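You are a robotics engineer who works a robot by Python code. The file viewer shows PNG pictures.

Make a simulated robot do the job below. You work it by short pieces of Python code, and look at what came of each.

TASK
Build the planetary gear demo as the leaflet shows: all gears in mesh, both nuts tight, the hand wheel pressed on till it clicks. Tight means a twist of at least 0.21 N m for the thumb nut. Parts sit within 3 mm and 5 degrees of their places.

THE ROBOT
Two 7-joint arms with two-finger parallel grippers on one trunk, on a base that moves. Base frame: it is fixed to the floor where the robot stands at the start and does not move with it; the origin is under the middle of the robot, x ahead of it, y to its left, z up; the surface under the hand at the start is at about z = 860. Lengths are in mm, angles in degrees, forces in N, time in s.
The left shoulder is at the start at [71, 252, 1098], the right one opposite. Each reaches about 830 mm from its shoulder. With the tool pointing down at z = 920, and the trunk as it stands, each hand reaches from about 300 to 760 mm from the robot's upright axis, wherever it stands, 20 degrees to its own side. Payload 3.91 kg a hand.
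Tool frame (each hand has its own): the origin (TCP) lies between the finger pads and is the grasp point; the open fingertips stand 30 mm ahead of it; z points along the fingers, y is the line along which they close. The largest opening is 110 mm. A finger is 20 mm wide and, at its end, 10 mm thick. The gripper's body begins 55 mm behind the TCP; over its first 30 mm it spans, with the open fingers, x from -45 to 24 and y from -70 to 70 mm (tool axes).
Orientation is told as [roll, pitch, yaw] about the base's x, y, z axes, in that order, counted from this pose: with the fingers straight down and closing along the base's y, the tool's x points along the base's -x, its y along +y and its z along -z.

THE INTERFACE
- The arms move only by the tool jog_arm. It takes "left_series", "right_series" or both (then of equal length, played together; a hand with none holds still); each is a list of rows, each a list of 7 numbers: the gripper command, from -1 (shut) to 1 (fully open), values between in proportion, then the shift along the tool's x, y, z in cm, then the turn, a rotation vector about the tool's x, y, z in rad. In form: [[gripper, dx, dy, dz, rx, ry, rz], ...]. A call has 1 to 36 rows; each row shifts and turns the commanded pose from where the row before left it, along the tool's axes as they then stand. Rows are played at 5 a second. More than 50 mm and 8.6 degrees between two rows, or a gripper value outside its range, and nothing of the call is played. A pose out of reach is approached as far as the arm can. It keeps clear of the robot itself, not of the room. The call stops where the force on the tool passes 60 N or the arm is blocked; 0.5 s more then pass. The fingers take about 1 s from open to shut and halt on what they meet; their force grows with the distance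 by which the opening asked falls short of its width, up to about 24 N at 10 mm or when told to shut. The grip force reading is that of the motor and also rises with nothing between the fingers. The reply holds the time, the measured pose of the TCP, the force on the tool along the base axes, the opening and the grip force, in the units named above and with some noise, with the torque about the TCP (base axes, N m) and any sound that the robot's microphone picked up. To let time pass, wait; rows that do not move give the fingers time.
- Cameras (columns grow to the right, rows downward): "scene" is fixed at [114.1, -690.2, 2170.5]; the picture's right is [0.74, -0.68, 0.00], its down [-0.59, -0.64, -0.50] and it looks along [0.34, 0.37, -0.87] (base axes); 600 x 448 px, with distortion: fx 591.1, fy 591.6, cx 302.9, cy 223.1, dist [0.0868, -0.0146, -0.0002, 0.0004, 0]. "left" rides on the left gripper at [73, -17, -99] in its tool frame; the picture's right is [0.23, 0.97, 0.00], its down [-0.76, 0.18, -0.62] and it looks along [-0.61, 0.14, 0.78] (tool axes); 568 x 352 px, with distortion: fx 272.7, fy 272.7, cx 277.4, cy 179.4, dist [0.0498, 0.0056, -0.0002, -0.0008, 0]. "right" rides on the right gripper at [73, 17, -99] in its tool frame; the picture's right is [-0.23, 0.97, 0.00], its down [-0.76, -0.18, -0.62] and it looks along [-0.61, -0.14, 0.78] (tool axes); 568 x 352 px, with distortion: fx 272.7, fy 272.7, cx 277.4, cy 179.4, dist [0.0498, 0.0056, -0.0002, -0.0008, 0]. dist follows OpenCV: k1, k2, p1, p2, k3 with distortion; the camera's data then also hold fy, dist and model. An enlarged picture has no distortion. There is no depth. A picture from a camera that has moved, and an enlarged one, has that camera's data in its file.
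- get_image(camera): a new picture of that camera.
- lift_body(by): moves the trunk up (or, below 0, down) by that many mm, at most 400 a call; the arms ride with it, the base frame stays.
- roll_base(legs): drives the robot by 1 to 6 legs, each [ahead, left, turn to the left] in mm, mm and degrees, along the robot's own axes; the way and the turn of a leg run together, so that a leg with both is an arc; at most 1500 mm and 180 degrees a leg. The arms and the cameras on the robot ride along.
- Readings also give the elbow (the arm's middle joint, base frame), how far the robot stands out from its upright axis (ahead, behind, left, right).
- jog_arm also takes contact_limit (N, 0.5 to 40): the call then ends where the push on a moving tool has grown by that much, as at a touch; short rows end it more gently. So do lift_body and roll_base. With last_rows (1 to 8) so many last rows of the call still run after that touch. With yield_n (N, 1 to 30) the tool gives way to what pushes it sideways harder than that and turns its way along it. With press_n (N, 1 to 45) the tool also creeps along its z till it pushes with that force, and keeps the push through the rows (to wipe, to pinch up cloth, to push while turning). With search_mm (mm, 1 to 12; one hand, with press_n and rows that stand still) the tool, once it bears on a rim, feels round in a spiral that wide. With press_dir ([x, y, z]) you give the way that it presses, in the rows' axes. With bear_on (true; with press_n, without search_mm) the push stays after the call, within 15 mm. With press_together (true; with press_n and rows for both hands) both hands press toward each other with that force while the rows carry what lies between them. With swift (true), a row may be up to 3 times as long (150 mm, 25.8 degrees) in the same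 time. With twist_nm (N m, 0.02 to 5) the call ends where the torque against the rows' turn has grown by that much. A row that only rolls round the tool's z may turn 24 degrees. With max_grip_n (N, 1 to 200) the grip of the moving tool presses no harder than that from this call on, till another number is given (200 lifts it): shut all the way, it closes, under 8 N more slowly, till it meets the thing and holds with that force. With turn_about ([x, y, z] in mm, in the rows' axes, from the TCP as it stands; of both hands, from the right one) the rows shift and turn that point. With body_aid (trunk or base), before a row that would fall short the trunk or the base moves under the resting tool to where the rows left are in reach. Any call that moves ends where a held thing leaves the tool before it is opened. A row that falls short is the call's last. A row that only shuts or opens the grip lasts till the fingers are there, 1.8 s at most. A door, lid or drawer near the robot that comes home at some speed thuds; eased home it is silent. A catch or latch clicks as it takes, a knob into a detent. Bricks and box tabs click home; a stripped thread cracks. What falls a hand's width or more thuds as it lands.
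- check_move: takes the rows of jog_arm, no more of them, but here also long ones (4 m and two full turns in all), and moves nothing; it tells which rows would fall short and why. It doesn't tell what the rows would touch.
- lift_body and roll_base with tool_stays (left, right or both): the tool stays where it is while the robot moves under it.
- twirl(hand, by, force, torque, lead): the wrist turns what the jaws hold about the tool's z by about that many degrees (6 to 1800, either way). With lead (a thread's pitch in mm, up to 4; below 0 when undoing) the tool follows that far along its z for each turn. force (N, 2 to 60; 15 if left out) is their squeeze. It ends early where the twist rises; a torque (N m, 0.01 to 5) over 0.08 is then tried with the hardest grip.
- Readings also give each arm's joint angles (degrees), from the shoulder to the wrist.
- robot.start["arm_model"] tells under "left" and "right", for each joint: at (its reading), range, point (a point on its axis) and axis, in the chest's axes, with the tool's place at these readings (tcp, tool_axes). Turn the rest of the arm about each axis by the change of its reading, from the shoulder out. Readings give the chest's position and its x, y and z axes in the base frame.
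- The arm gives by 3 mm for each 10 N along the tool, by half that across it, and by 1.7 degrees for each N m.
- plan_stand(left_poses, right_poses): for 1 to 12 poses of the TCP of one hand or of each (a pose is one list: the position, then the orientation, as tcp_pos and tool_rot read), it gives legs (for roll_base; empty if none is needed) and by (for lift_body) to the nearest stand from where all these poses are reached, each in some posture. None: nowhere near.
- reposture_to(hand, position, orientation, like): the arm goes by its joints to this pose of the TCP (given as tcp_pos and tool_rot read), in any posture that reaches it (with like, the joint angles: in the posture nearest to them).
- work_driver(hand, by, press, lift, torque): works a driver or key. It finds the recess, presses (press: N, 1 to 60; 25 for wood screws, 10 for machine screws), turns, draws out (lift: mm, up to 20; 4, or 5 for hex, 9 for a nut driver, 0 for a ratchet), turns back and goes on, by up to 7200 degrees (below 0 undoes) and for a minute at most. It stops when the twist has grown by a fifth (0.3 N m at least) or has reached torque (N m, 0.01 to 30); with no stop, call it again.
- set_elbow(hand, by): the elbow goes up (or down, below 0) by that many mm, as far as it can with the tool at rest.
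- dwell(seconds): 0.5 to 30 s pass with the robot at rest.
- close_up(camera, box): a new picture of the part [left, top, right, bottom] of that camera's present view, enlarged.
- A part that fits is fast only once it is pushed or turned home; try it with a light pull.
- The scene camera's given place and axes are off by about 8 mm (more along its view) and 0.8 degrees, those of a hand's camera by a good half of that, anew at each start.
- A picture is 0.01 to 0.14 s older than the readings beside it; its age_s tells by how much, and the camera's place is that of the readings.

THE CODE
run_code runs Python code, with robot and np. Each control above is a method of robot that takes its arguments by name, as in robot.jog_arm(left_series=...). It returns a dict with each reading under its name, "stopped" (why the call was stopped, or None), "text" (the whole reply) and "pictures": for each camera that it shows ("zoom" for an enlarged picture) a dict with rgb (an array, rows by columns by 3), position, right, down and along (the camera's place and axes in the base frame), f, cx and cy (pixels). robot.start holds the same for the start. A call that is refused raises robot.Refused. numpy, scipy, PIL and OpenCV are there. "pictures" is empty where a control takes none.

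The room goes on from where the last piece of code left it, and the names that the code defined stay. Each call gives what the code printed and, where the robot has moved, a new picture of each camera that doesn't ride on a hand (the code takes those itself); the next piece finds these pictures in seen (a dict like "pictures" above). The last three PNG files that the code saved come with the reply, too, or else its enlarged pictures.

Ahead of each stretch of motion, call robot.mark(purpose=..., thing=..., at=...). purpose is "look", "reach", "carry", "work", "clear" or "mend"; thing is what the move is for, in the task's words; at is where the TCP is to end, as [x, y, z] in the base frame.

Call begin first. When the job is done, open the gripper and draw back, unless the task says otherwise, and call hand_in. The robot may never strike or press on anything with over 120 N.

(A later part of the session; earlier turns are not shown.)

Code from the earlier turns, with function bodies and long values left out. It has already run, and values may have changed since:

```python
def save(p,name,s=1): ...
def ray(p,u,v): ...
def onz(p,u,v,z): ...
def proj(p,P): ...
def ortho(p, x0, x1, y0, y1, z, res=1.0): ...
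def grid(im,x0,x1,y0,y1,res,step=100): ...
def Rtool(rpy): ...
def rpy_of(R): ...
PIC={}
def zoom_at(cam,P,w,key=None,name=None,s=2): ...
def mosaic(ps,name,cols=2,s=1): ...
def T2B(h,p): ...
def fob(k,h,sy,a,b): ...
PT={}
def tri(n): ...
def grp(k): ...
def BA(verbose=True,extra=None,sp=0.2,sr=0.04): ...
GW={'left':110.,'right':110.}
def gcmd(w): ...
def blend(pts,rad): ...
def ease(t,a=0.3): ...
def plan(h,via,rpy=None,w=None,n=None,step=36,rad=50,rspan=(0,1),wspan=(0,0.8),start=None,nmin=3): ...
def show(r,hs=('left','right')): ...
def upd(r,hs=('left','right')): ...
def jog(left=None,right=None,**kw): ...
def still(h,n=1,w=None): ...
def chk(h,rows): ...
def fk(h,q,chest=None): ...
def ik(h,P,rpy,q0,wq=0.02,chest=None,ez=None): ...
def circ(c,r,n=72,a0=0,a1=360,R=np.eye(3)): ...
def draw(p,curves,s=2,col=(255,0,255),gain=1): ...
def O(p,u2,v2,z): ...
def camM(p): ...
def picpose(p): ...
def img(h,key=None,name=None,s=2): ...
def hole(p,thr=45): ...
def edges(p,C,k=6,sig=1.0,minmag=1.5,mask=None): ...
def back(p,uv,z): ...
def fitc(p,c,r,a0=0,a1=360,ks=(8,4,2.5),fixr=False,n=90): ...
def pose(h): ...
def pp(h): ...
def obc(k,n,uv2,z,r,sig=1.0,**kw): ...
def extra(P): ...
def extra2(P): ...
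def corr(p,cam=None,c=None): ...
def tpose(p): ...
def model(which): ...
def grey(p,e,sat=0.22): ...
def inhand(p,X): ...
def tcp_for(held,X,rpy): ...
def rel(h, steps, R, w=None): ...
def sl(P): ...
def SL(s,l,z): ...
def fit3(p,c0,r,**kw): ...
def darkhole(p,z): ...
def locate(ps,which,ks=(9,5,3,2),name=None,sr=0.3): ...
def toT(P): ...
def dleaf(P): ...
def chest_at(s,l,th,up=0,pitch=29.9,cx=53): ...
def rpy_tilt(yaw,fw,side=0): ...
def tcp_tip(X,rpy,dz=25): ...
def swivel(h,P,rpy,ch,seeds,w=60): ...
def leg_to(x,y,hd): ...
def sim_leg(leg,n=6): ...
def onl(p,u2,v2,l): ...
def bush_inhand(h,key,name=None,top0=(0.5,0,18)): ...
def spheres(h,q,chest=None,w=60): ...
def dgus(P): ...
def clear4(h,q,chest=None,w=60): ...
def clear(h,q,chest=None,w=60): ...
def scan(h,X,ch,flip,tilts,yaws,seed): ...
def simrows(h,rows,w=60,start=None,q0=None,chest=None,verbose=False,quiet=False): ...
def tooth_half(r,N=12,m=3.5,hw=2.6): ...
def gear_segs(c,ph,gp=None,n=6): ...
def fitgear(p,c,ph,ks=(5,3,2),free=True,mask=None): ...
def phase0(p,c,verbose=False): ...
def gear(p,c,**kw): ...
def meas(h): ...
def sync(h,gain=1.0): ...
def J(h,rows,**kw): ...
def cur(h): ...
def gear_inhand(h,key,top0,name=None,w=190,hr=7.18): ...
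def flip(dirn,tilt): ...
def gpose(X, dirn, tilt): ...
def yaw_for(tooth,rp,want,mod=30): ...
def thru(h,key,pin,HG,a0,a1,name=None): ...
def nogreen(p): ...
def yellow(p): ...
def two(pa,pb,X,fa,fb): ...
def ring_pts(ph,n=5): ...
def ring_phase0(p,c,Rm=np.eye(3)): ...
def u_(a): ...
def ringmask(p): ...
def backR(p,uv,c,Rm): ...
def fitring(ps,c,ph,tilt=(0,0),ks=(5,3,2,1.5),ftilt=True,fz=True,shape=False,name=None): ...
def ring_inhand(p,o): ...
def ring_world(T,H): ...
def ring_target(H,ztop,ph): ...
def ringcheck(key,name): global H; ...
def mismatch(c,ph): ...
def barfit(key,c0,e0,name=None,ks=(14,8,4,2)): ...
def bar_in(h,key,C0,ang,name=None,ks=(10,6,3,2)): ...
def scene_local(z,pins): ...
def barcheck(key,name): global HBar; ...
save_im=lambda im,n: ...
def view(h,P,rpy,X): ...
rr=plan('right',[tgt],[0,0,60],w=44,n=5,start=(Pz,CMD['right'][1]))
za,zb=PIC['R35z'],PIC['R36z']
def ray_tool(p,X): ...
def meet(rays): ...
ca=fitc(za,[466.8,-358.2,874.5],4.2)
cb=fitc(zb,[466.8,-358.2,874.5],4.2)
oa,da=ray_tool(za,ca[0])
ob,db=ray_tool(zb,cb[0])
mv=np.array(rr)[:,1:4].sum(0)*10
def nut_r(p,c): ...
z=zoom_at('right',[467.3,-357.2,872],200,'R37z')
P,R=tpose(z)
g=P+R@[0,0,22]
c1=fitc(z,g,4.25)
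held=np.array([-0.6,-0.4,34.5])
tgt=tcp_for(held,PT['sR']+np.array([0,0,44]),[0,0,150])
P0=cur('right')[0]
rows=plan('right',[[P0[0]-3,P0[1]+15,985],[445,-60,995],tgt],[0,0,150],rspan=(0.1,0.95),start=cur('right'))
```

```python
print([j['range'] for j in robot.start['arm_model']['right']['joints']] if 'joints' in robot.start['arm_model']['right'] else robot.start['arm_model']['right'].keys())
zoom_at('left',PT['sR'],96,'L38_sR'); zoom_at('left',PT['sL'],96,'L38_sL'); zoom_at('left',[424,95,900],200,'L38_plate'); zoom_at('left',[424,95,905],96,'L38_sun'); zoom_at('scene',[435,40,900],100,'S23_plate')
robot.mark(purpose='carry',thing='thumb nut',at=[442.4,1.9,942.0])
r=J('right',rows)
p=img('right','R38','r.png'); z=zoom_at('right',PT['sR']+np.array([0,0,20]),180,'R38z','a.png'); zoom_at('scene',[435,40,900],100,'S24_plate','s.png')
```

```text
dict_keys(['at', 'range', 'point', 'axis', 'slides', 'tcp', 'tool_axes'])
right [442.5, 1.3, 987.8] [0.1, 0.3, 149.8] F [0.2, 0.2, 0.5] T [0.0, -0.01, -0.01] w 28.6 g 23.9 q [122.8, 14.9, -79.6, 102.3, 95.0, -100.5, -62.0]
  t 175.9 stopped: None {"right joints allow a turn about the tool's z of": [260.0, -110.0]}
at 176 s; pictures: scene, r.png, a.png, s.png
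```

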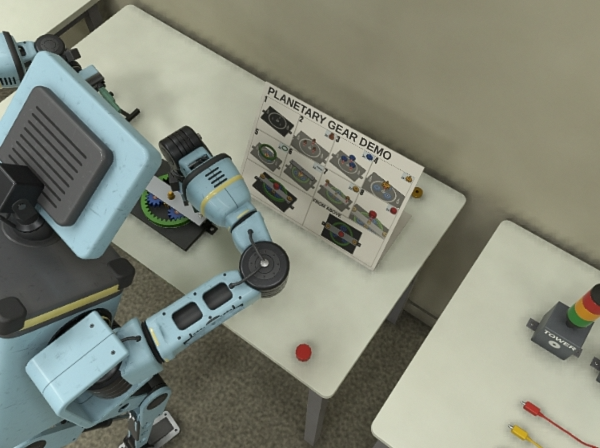

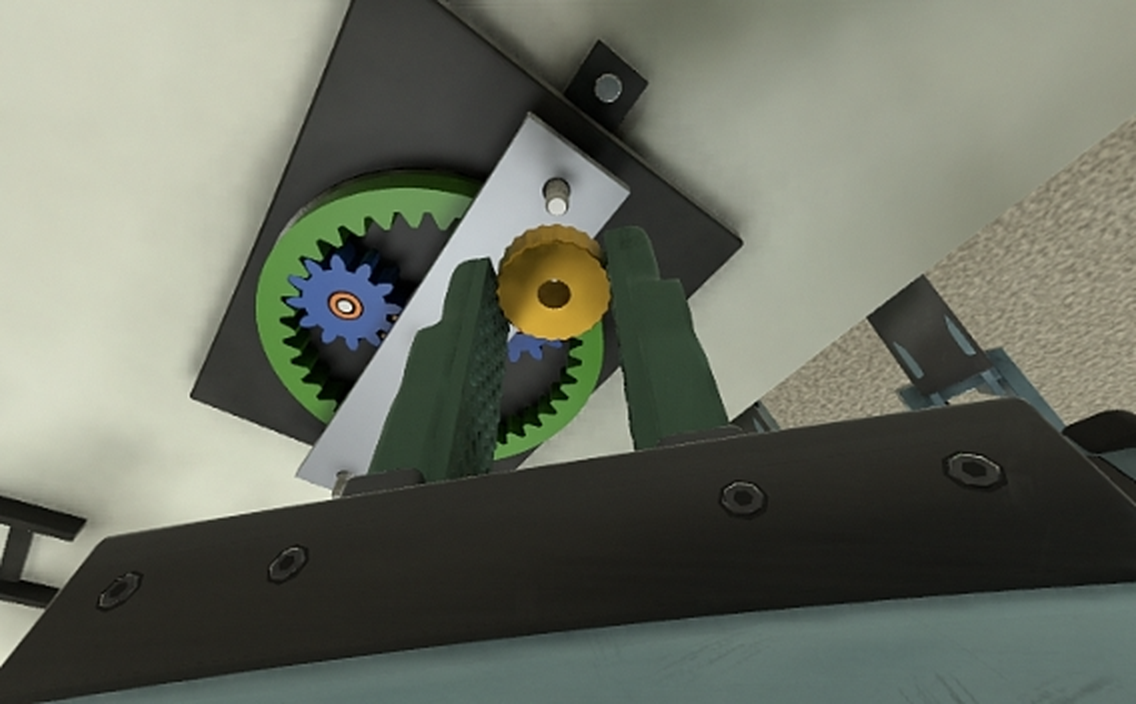

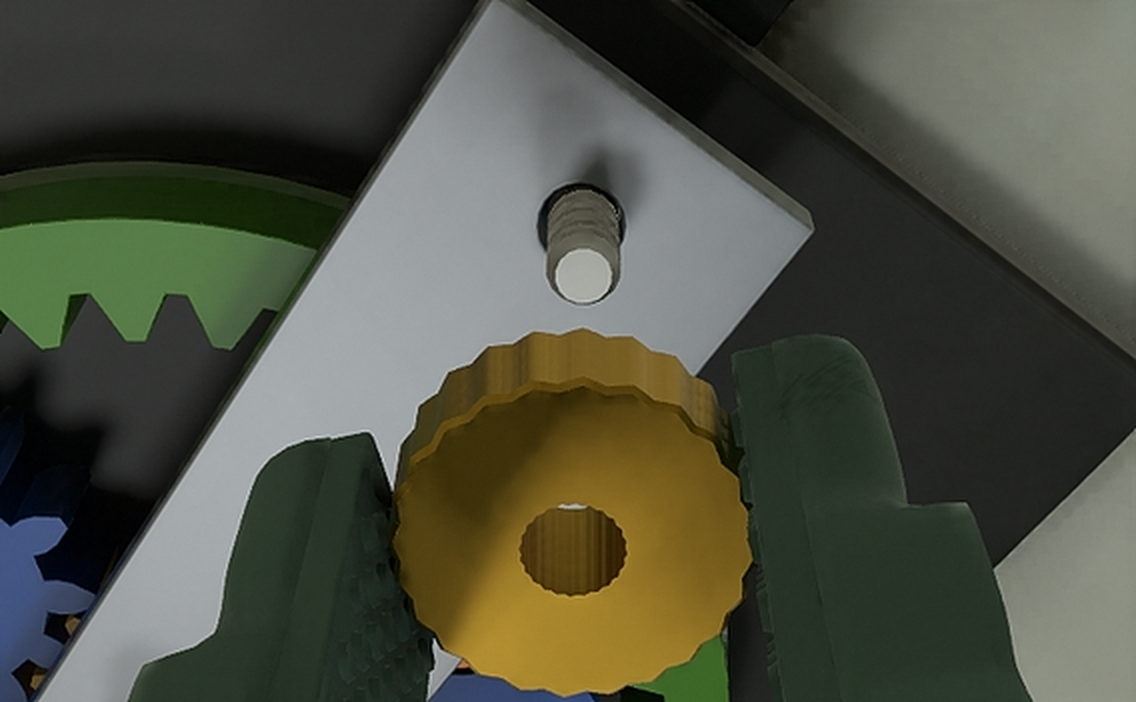

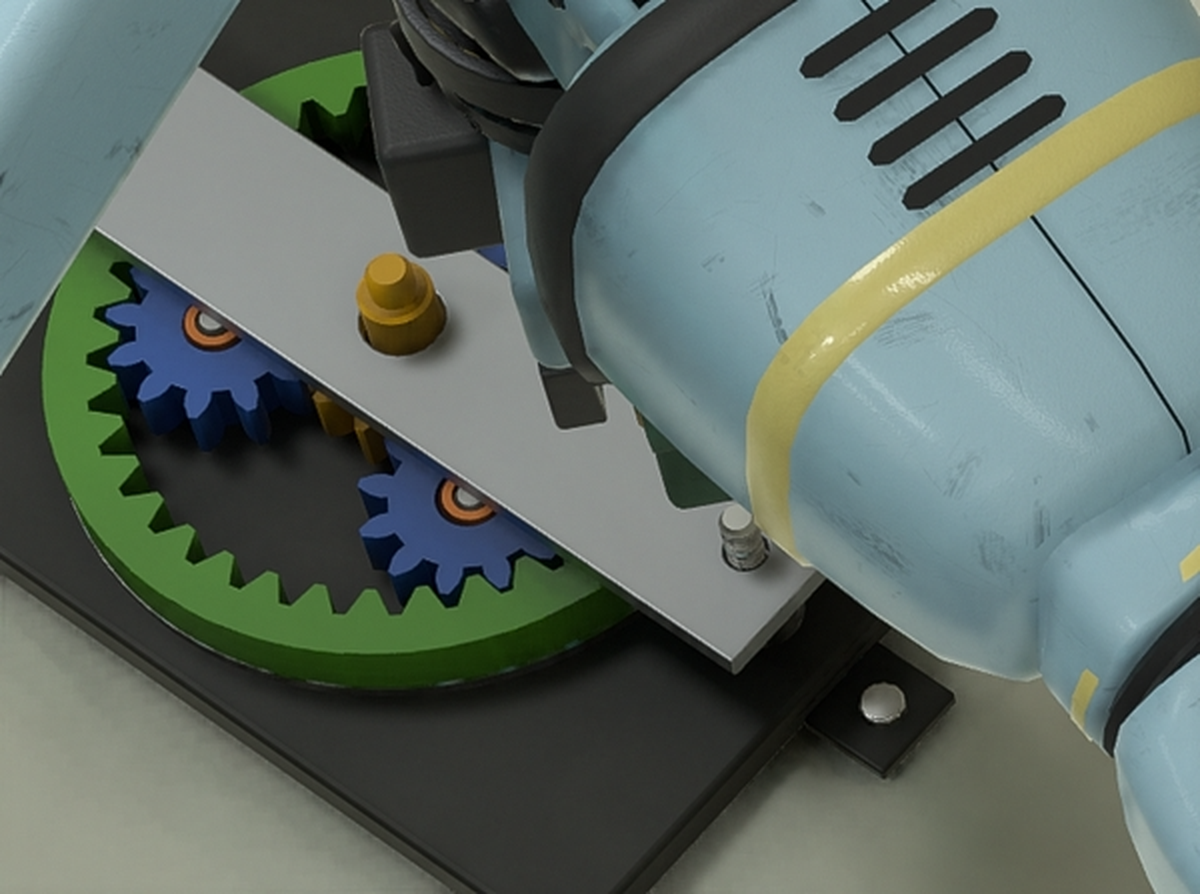

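```python
print(robot.start['arm_model']['right']['range'])
z=PIC['R38z']; z2=zoom_at('right',[440,60,890],280,'R38ring')
print(model(['gr','p1','sR']))
T=locate([z2,z],['gr','p1','sR'],name='a.png')
P,R=T
c=fitc(z,P+R@[0,0,22],4.25); print('nut',inhand(z,c[0]),c[1:])
s_=fitc(z,PT['sR'],3.2); print('stud',s_,inhand(z,s_[0]))
print('nut bottom',P+R@[-0.6,-0.4,35])
```

```text
[[-66.0, 170.0], [-23.0, 147.0], [-147.0, 147.0], [2.0, 144.0], [-164.0, 164.0], [-115.0, 115.0], [-172.0, 172.0]]
{'gr': (array([423.05,  95.6 , 887.6 ]), 76.0, 360), 'p1': (array([465.2 , 103.36, 888.4 ]), 2.82, 40), 'sR': (array([442.43,   1.91, 909.37]), 3.05, 24)}
gr:212/0.03 p1:40/0.07 sR:24/0.12 gr:38/0.04 sR:23/0.17 
 d [-0.97 -0.99 -1.89 -0.17 -0.23 -0.09] true pose [443.38   1.96 987.08] [  0.02   0.16 149.7 ]
nut [-0.63 -0.4  22.  ] (np.float64(4.278289594665224), np.float64(0.022039965655870297), 85)
stud (array([442.17,   1.99, 909.37]), np.float64(2.9692263759006514), np.float64(0.016940716684771928), 90) [-1.27  0.57 77.71]
nut bottom [443.15   2.55 952.08]
at 176 s; pictures: a.png
```

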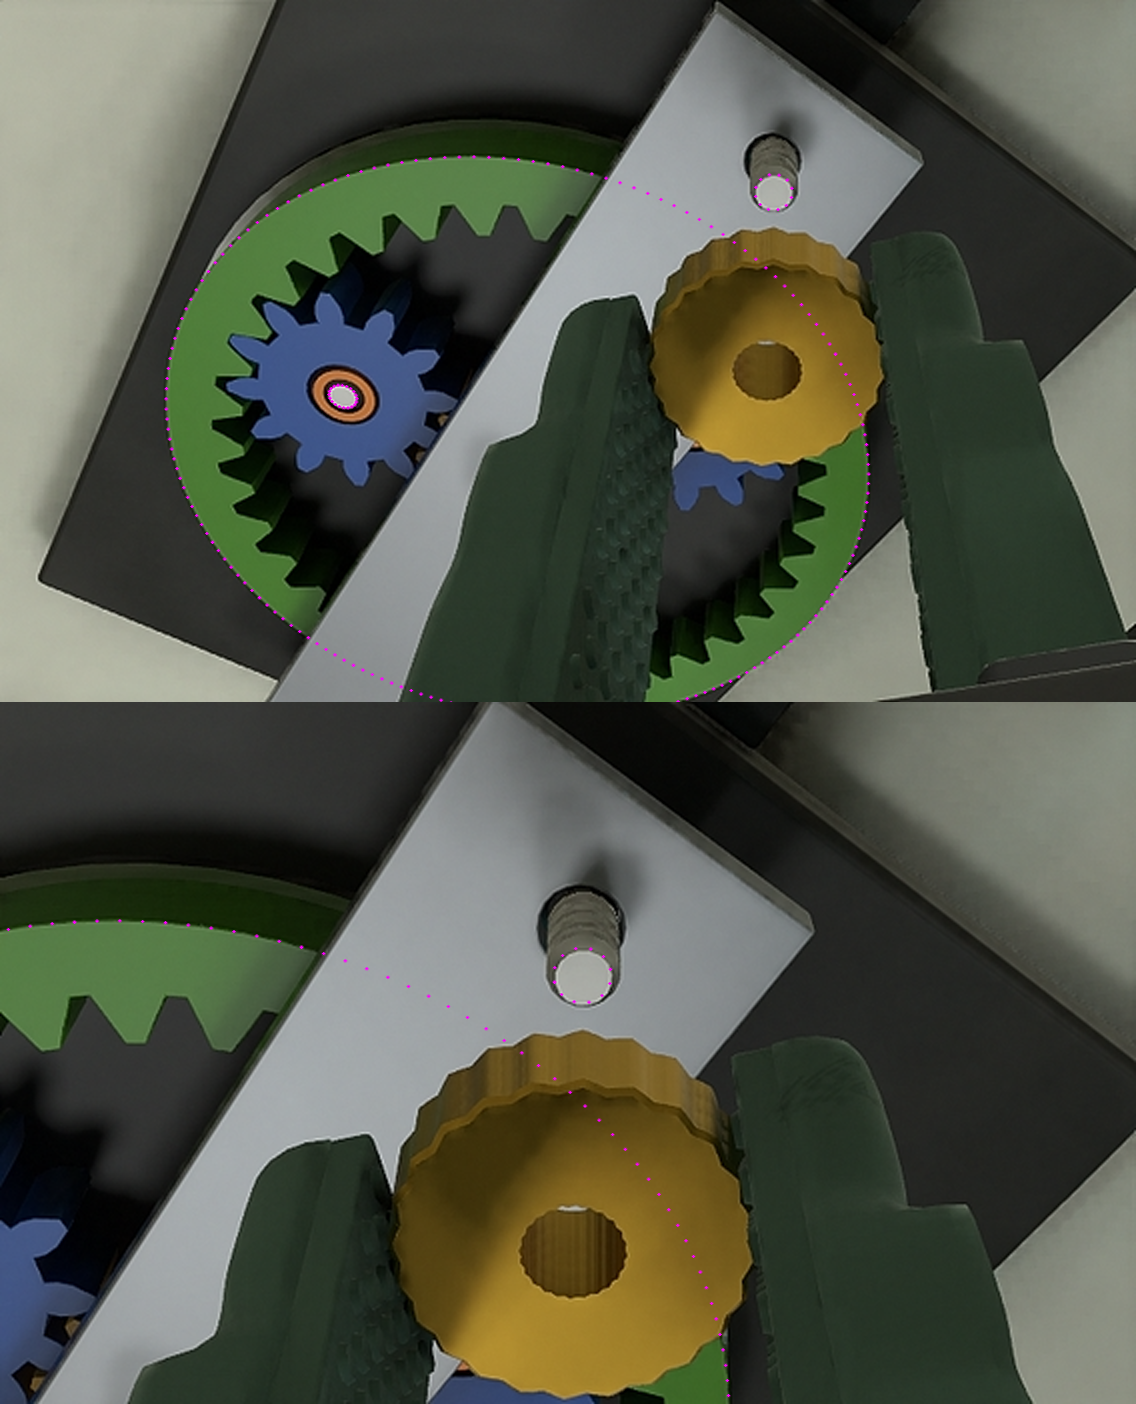

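```python
d=np.array([-0.9,-0.55,-39.0])
r=J('right',rel('right',[d*f for f in (0.2,0.3,0.3,0.2)],T[1]))
z2=zoom_at('right',[445,50,890],330,'R39ring'); z2['d']=PIC['R38ring']['d'].copy()
T=locate([z2],['gr','p1'],name='a.png'); P,R=T
print('nut bottom',P+R@[-0.6,-0.4,35])
zl=zoom_at('left',PT['sR'],96,'L39_sR','l.png'); zoom_at('scene',[435,40,900],100,'S25_plate','s.png')
```

```text
right [442.2, 0.0, 947.9] [0.0, 0.3, 149.8] F [0.0, -0.5, -0.5] T [-0.01, -0.02, 0.02] w 28.6 g 24.2 q [119.3, 15.6, -83.0, 103.9, 91.0, -96.9, -61.8]
  t 177.2 stopped: None {"right joints allow a turn about the tool's z of": [230.0, -110.0]}
gr:194/0.03 p1:40/0.08 
 d [ 0.25 -0.43 -0.89 -0.06 -0.35  0.16] true pose [441.9    1.58 947.86] [ -0.13   0.26 149.43]
nut bottom [441.77   2.22 912.86]
at 177 s; pictures: scene, a.png, l.png, s.png
```

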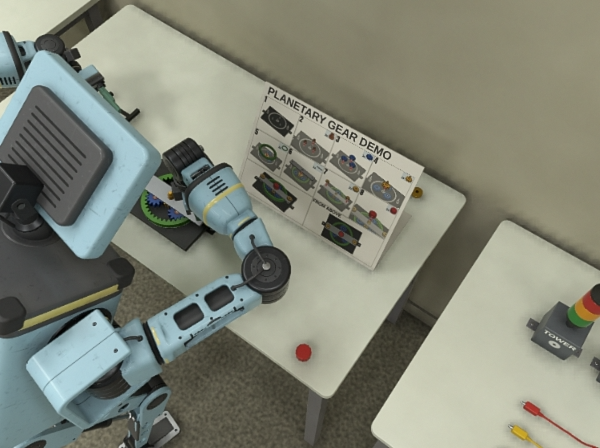

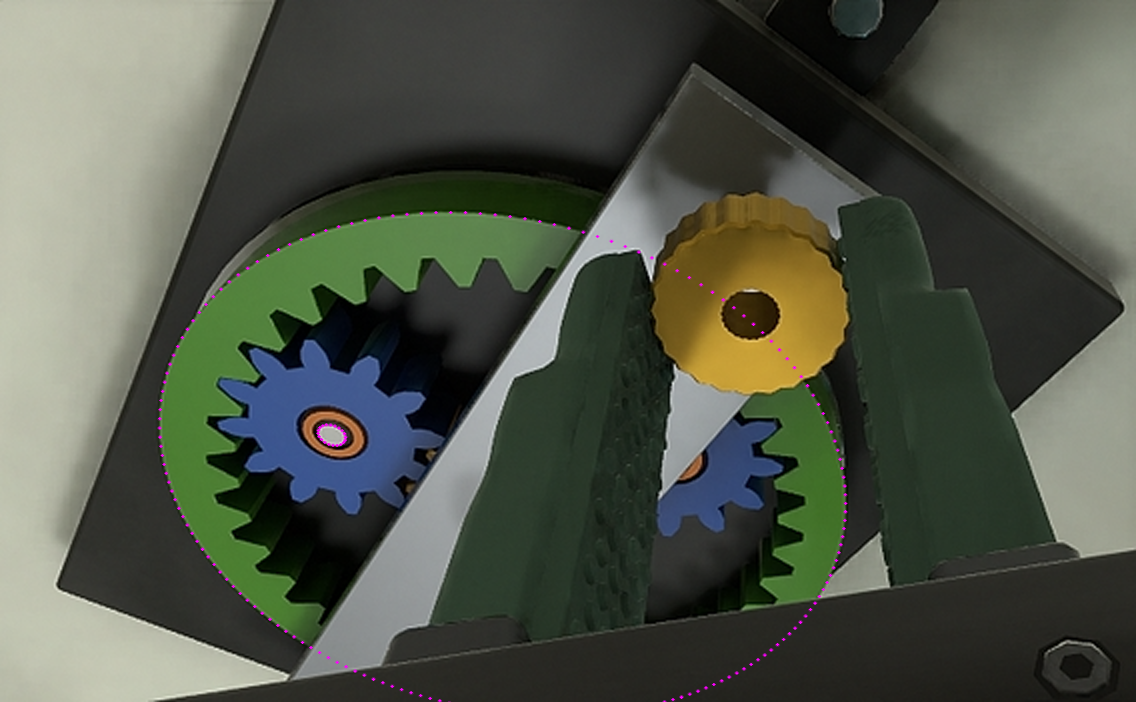

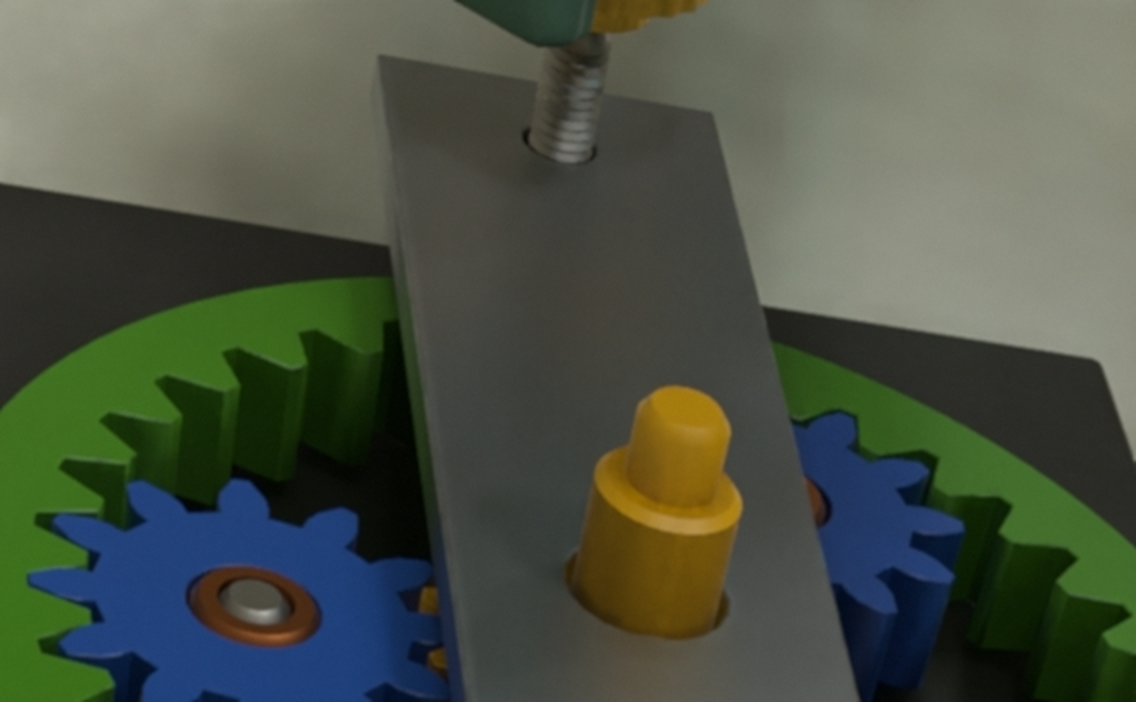

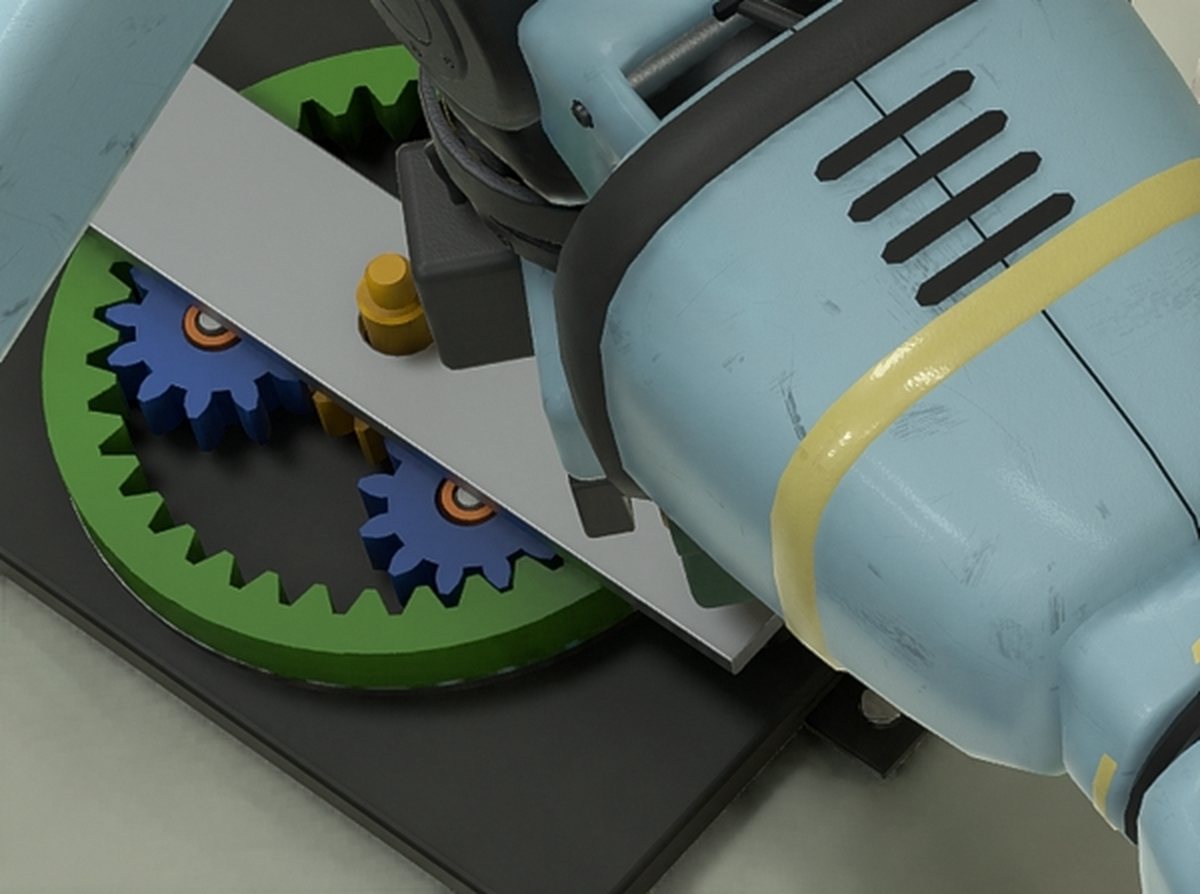

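```python
r=J('right',rel('right',[(0.4,-0.2,-1.5),(0,0,-1.3)]+[(0,0,-0.9)]*8,T[1]),contact_limit=3)
print(r['text'])
z2=zoom_at('right',[445,50,890],330,'R40ring'); z2['d']=PIC['R39ring']['d'].copy()
T=locate([z2],['gr','p1']); P,R=T
c=fitc(z2,P+R@[0,0,22],4.25); print('nut',c[0],inhand(z2,c[0]),c[1:])
print('nut bottom',P+R@[-0.6,-0.4,35])
zoom_at('right',P+R@[0,0,22],150,'R40z','a.png')
zl=zoom_at('left',PT['sR'],96,'L40_sR','l.png')
```

```text
right [443.0, 2.2, 944.9] [0.1, 0.4, 149.7] F [0.4, -0.6, 0.2] T [0.02, 0.0, -0.01] w 28.6 g 23.9 q [119.1, 15.7, -83.1, 103.7, 90.7, -96.8, -62.0]
  t 178.7 stopped: stopped in row 5 (right hand): the force on the tool changed by as much as was asked; the commanded pose now lies on the row's line, as far along as the tool got {"right joints allow a turn about the tool's z of": [230.0, -110.0], 'stopped in row 5 (right hand)': "the force on the tool changed by as much as was asked; the commanded pose now lies on the row's line, as far along as the tool got"}
time: 178.7
left_tcp_pos: [423.2, 357.1, 992.1]
left_tool_rot: [-0.5, 73.6, 90.3]
left_wrist_force: [0.9, -0.6, 0.6]
left_ft_torque: [-0.01, 0.02, 0.03]
left_width: 55.7
left_finger_force: 0.1
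left_joint angles: [133.8, 86.6, -113.8, 102.7, 164.6, -71.2, 84.9]
left_elbow: [121.7, 593.6, 1098.6]
right_tcp_pos: [443.0, 2.2, 944.9]
right_tool_rot: [0.1, 0.4, 149.7]
right_wrist_force: [0.4, -0.6, 0.2]
right_ft_torque: [0.02, 0.0, -0.01]
right_width: 28.6
right_finger_force: 23.9
right_joint angles: [119.1, 15.7, -83.1, 103.7, 90.7, -96.8, -62.0]
right_elbow: [402.5, -302.2, 1097.3]
right joints allow a turn about the tool's z of: [230.0, -110.0]
trunk travel left (down, up): [-363.0, 151.0]
robot x, y, heading: [0.5, 12.7, -0.0]
stands out: [520.0, 303.0, 643.0, 369.0]
chest position: [55.1, 12.3, 1109.7]
chest axes: [[0.8675, -0.0026, -0.4974], [0.0031, 1.0, 0.0], [0.4974, -0.0015, 0.8675]]
stopped in row 5 (right hand): the force on the tool changed by as much as was asked; the commanded pose now lies on the row's line, as far along as the tool got
gr:196/0.03 p1:40/0.07 
 d [ 0.62 -0.74 -2.07  0.03 -0.28  0.15] true pose [443.2    0.98 945.14] [ -0.05   0.29 149.46]
nut [443.06   1.6  923.14] [-0.55 -0.44 22.  ] (np.float64(4.22031821717345), np.float64(0.012784316572638232), 90)
nut bottom [443.06   1.57 910.14]
at 179 s; pictures: scene, a.png, l.png
```

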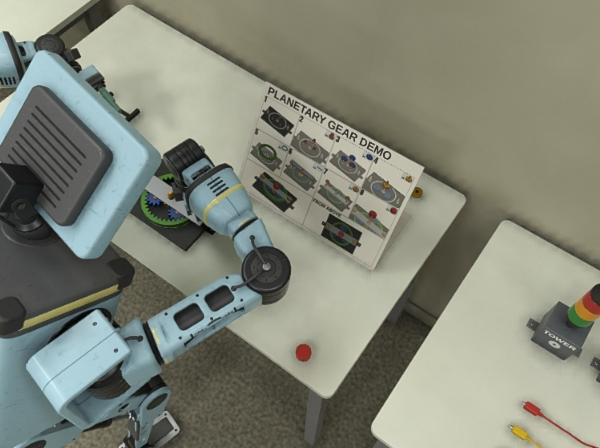

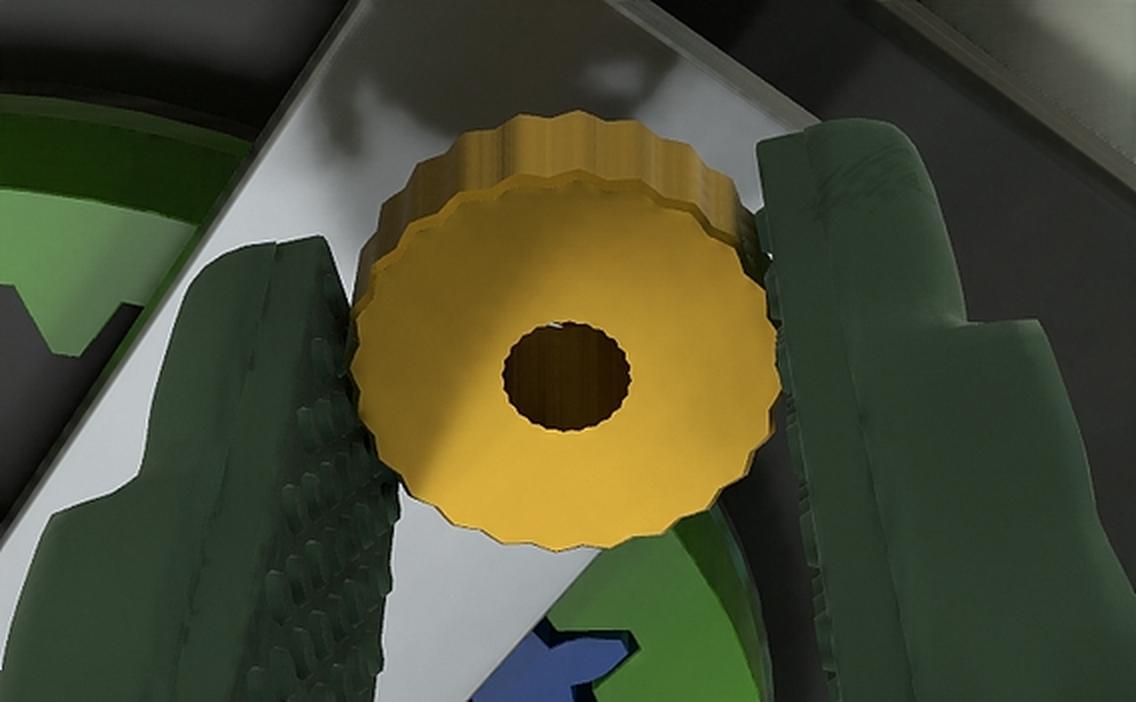

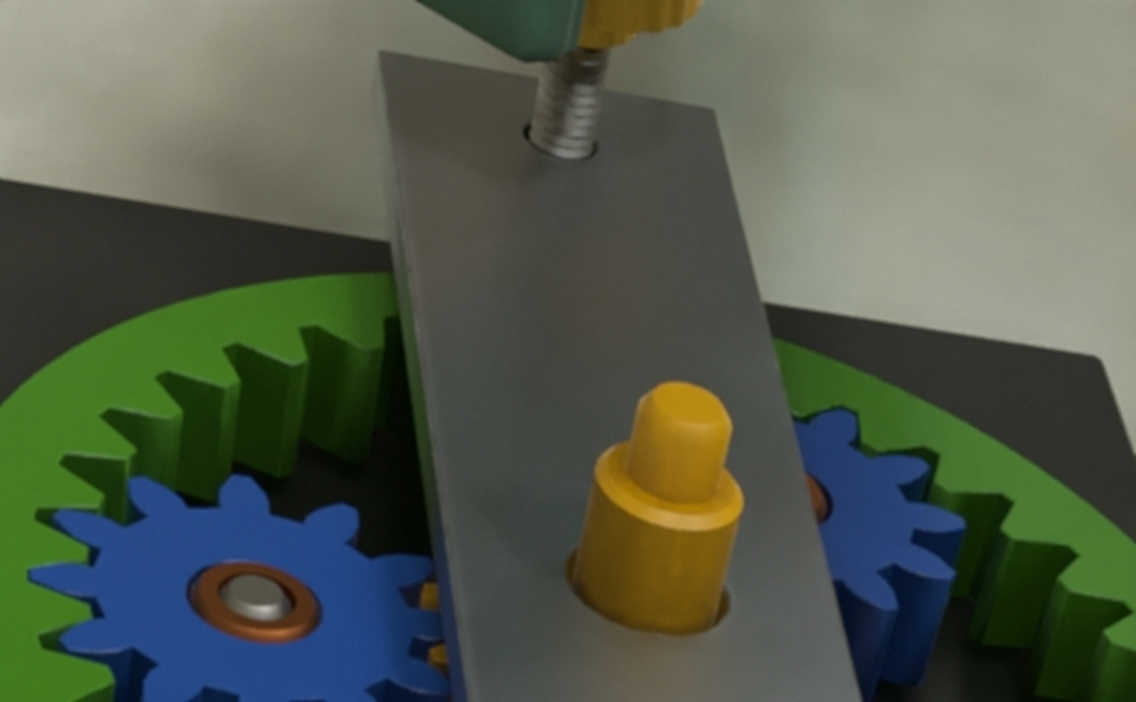

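```python
r=J('right',rel('right',[(-0.95,0.4,0),(0,0,-0.4)]+[(0,0,-0.7)]*7,T[1]),contact_limit=5)
def nutstate(key,prev,names=('gr','p1'),ctr=[445,50,890],w=330,zt=22,name=None):
    global T
    z2=zoom_at('right',ctr,w,key); z2['d']=PIC[prev]['d'].copy()
    T=locate([z2],list(names),name=name); P,R=T
    c=fitc(z2,P+R@[0,0,zt],4.25); print('nut top',c[0],'in hand',inhand(z2,c[0]),c[1:])
    return c[0]
c=nutstate('R41ring','R40ring')
zoom_at('right',c,150,'R41z','a.png')
zl=zoom_at('left',PT['sR'],96,'L41_sR','l.png')
```

```text
right [441.1, 0.9, 939.4] [0.1, 0.3, 149.8] F [-0.1, 0.2, 0.2] T [0.01, 0.02, 0.0] w 28.6 g 24.4 q [118.6, 15.7, -83.4, 104.1, 90.2, -96.5, -61.8]
  t 180.8 stopped: None {"right joints allow a turn about the tool's z of": [230.0, -110.0]}
gr:194/0.03 p1:40/0.08 
 d [-0.02  0.27 -0.29 -0.   -0.46 -0.02] true pose [441.72   1.07 940.26] [ -0.08   0.31 149.45]
nut top [441.61   1.69 918.26] in hand [-0.52 -0.45 22.  ] (np.float64(4.2123145658878425), np.float64(0.009238371412563673), 90)
at 181 s; pictures: scene, a.png, l.png
```

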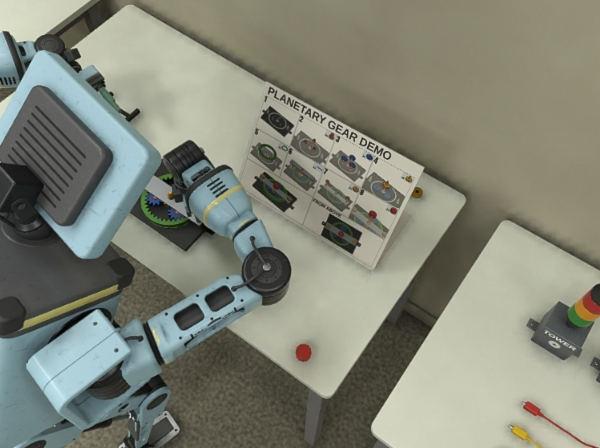

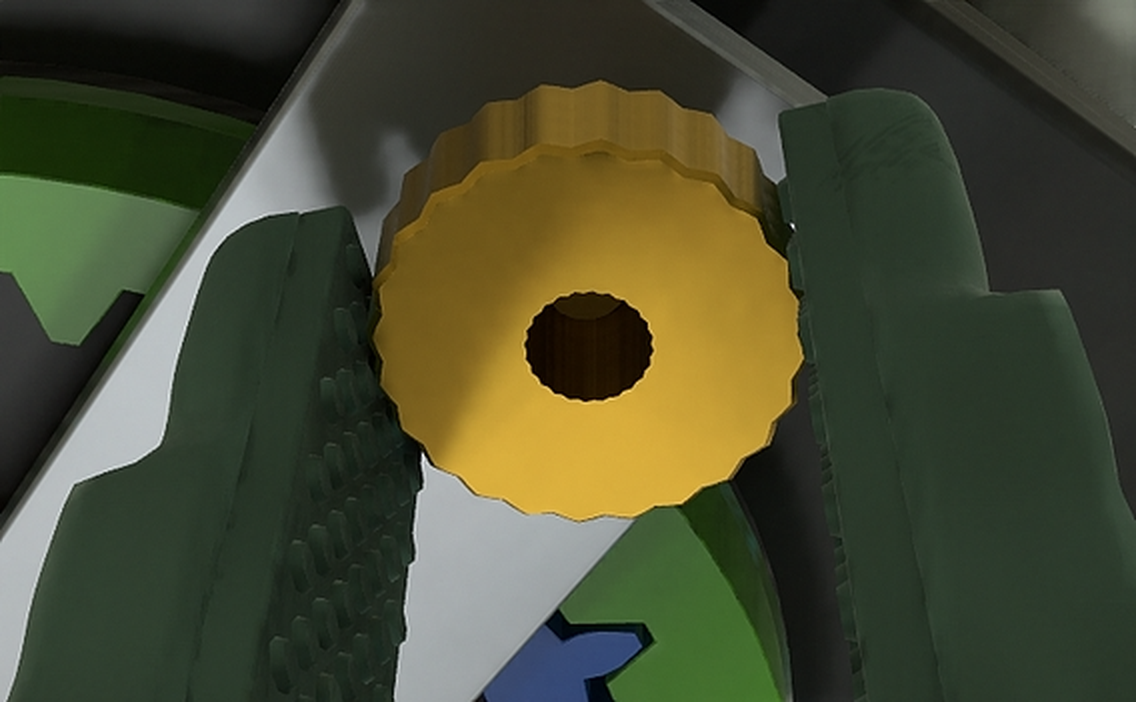

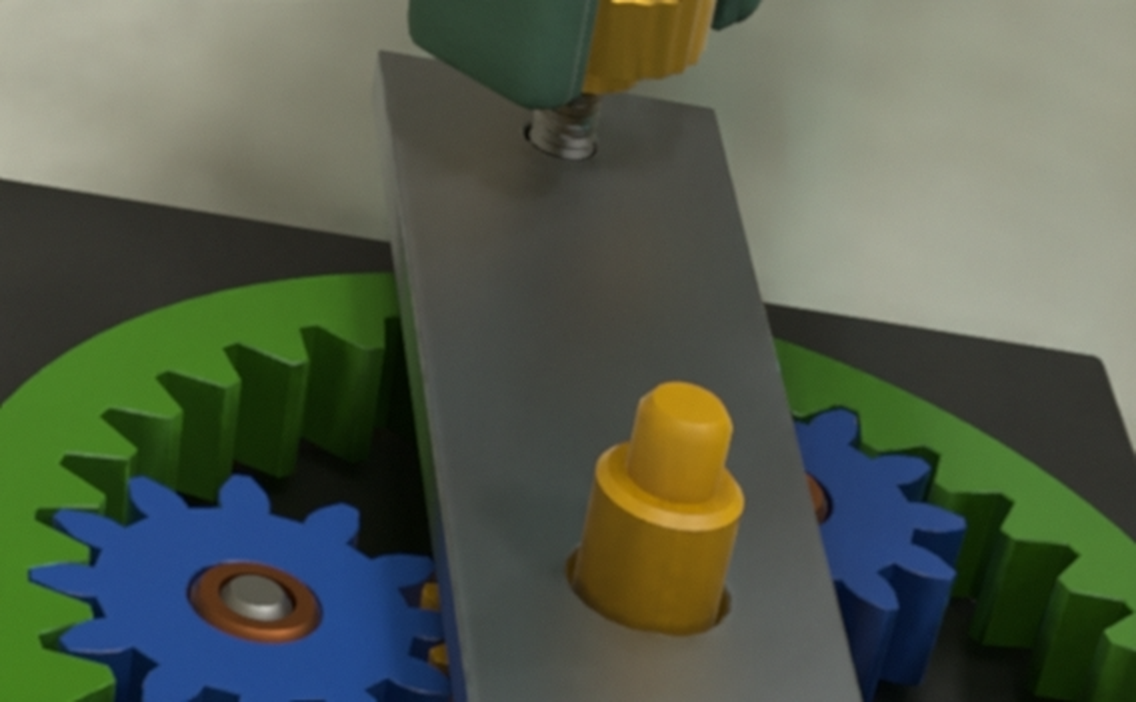

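```python
r=J('right',rel('right',[(0.1,0.05,-1)]+[(0,0,-1)]*10,T[1]),contact_limit=4)
c=nutstate('R42ring','R41ring')
zoom_at('right',c,150,'R42z','a.png')
zl=zoom_at('left',PT['sR'],96,'L42_sR','l.png')
```

```text
right [440.6, 1.5, 935.7] [0.0, 0.3, 149.8] F [0.4, 0.8, -0.1] T [0.04, -0.02, 0.01] w 28.5 g 23.9 q [118.2, 15.7, -83.6, 104.1, 89.7, -96.3, -61.8]
  t 182.8 stopped: stopped in row 7 (right hand): the force on the tool changed by as much as was asked; the commanded pose now lies on the row's line, as far along as the tool got {"right joints allow a turn about the tool's z of": [230.0, -110.0], 'stopped in row 7 (right hand)': "the force on the tool changed by as much as was asked; the commanded pose now lies on the row's line, as far along as the tool got"}
gr:188/0.03 p1:40/0.07 
 d [-0.44  0.51 -1.6  -0.01 -0.39  0.04] true pose [441.81   1.41 936.38] [ -0.09   0.27 149.45]
nut top [441.79   1.92 914.38] in hand [-0.38 -0.4  22.  ] (np.float64(4.238006559911054), np.float64(0.02317292241263491), 90)
at 183 s; pictures: scene, a.png, l.png
```

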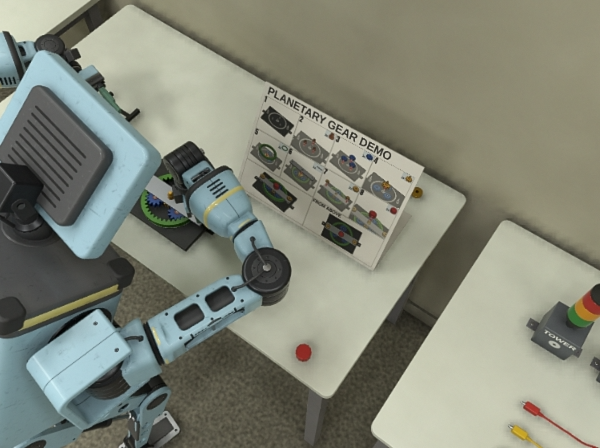

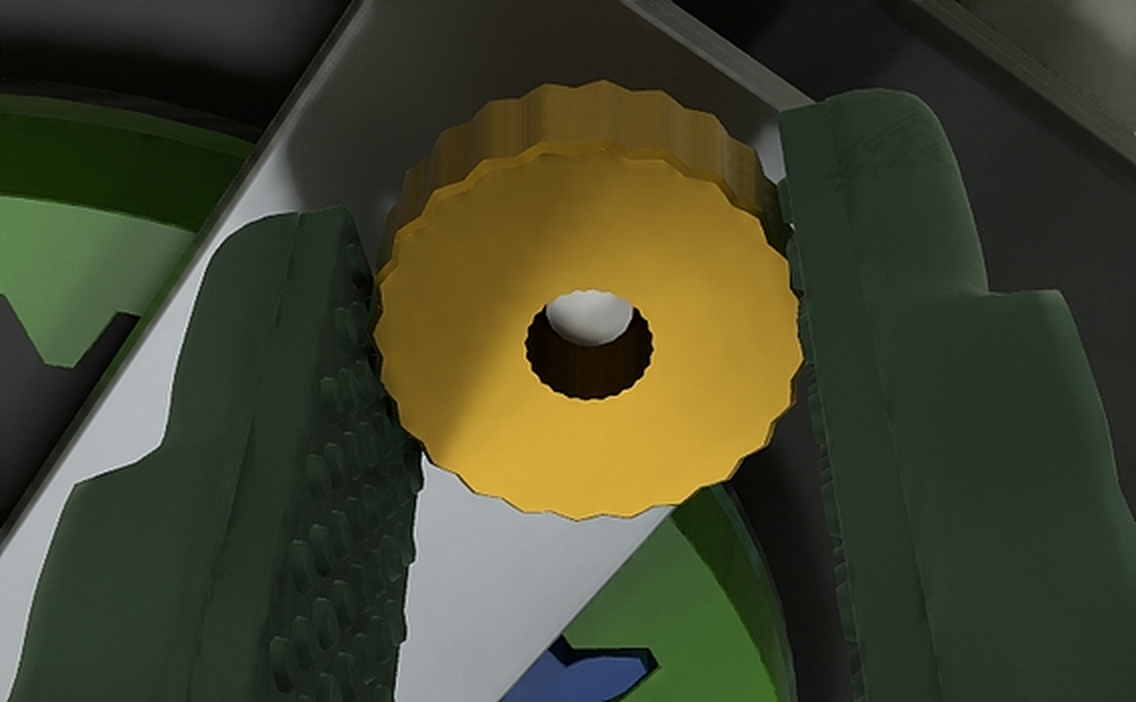

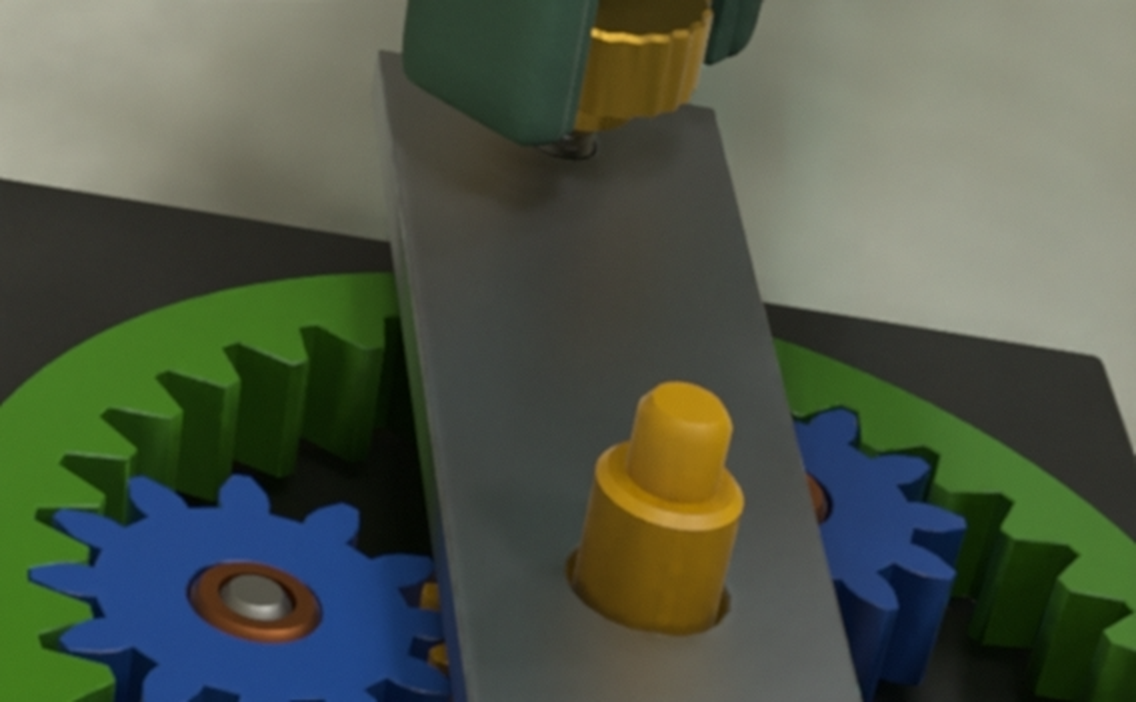

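```python
robot.mark(purpose='work',thing='thumb nut',at=[441.8,1.5,931.0])
r=robot.twirl(hand='right',by=1800,force=15,torque=0.32,lead=1.25); upd(r,['right']); print(r['text'])
sync('right'); GW['right']=r['right_width']
p=img('right','R43','r.png')
zl=zoom_at('left',PT['sR'],96,'L43_sR','l.png')
zoom_at('right',[442,2,910],150,'R43z','a.png')
```

```text
right [441.3, 0.4, 930.1] [-0.1, 0.1, 107.4] F [-0.7, 0.1, 0.2] T [-0.02, 0.03, 0.03] w 44.5 g 0.0 q [106.0, 13.4, -71.1, 104.2, 79.9, -108.1, -20.6]
  t 245.9 stopped: the twist at the wrist rose to the torque asked for {'left_mean force': [-0.21, -0.06, -0.23], 'right_mean force': [0.1, -0.08, -0.1], 'fingers rolled': 1477.0, 'strokes': 11}
time: 245.9
left_tcp_pos: [423.2, 357.1, 992.1]
left_tool_rot: [-0.5, 73.6, 90.3]
left_wrist_force: [-0.6, 0.1, 0.5]
left_mean force: [-0.21, -0.06, -0.23]
left_ft_torque: [0.03, -0.01, -0.01]
left_width: 55.7
left_finger_force: 0.1
left_joint angles: [133.8, 86.6, -113.8, 102.7, 164.6, -71.2, 84.9]
left_elbow: [121.7, 593.6, 1098.6]
right_tcp_pos: [441.3, 0.4, 930.1]
right_tool_rot: [-0.1, 0.1, 107.4]
right_wrist_force: [-0.7, 0.1, 0.2]
right_mean force: [0.1, -0.08, -0.1]
right_ft_torque: [-0.02, 0.03, 0.03]
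right_width: 44.5
right_finger_force: 0.0
right_joint angles: [106.0, 13.4, -71.1, 104.2, 79.9, -108.1, -20.6]
right_elbow: [393.8, -290.7, 1028.7]
trunk travel left (down, up): [-363.0, 151.0]
robot x, y, heading: [0.5, 12.7, -0.0]
stands out: [500.0, 303.0, 643.0, 363.0]
chest position: [55.1, 12.4, 1109.7]
chest axes: [[0.8675, -0.0026, -0.4974], [0.0031, 1.0, 0.0], [0.4974, -0.0015, 0.8675]]
fingers rolled: 1477.0
strokes: 11
stopped: the twist at the wrist rose to the torque asked for
at 246 s; pictures: scene, r.png, l.png, a.png
```

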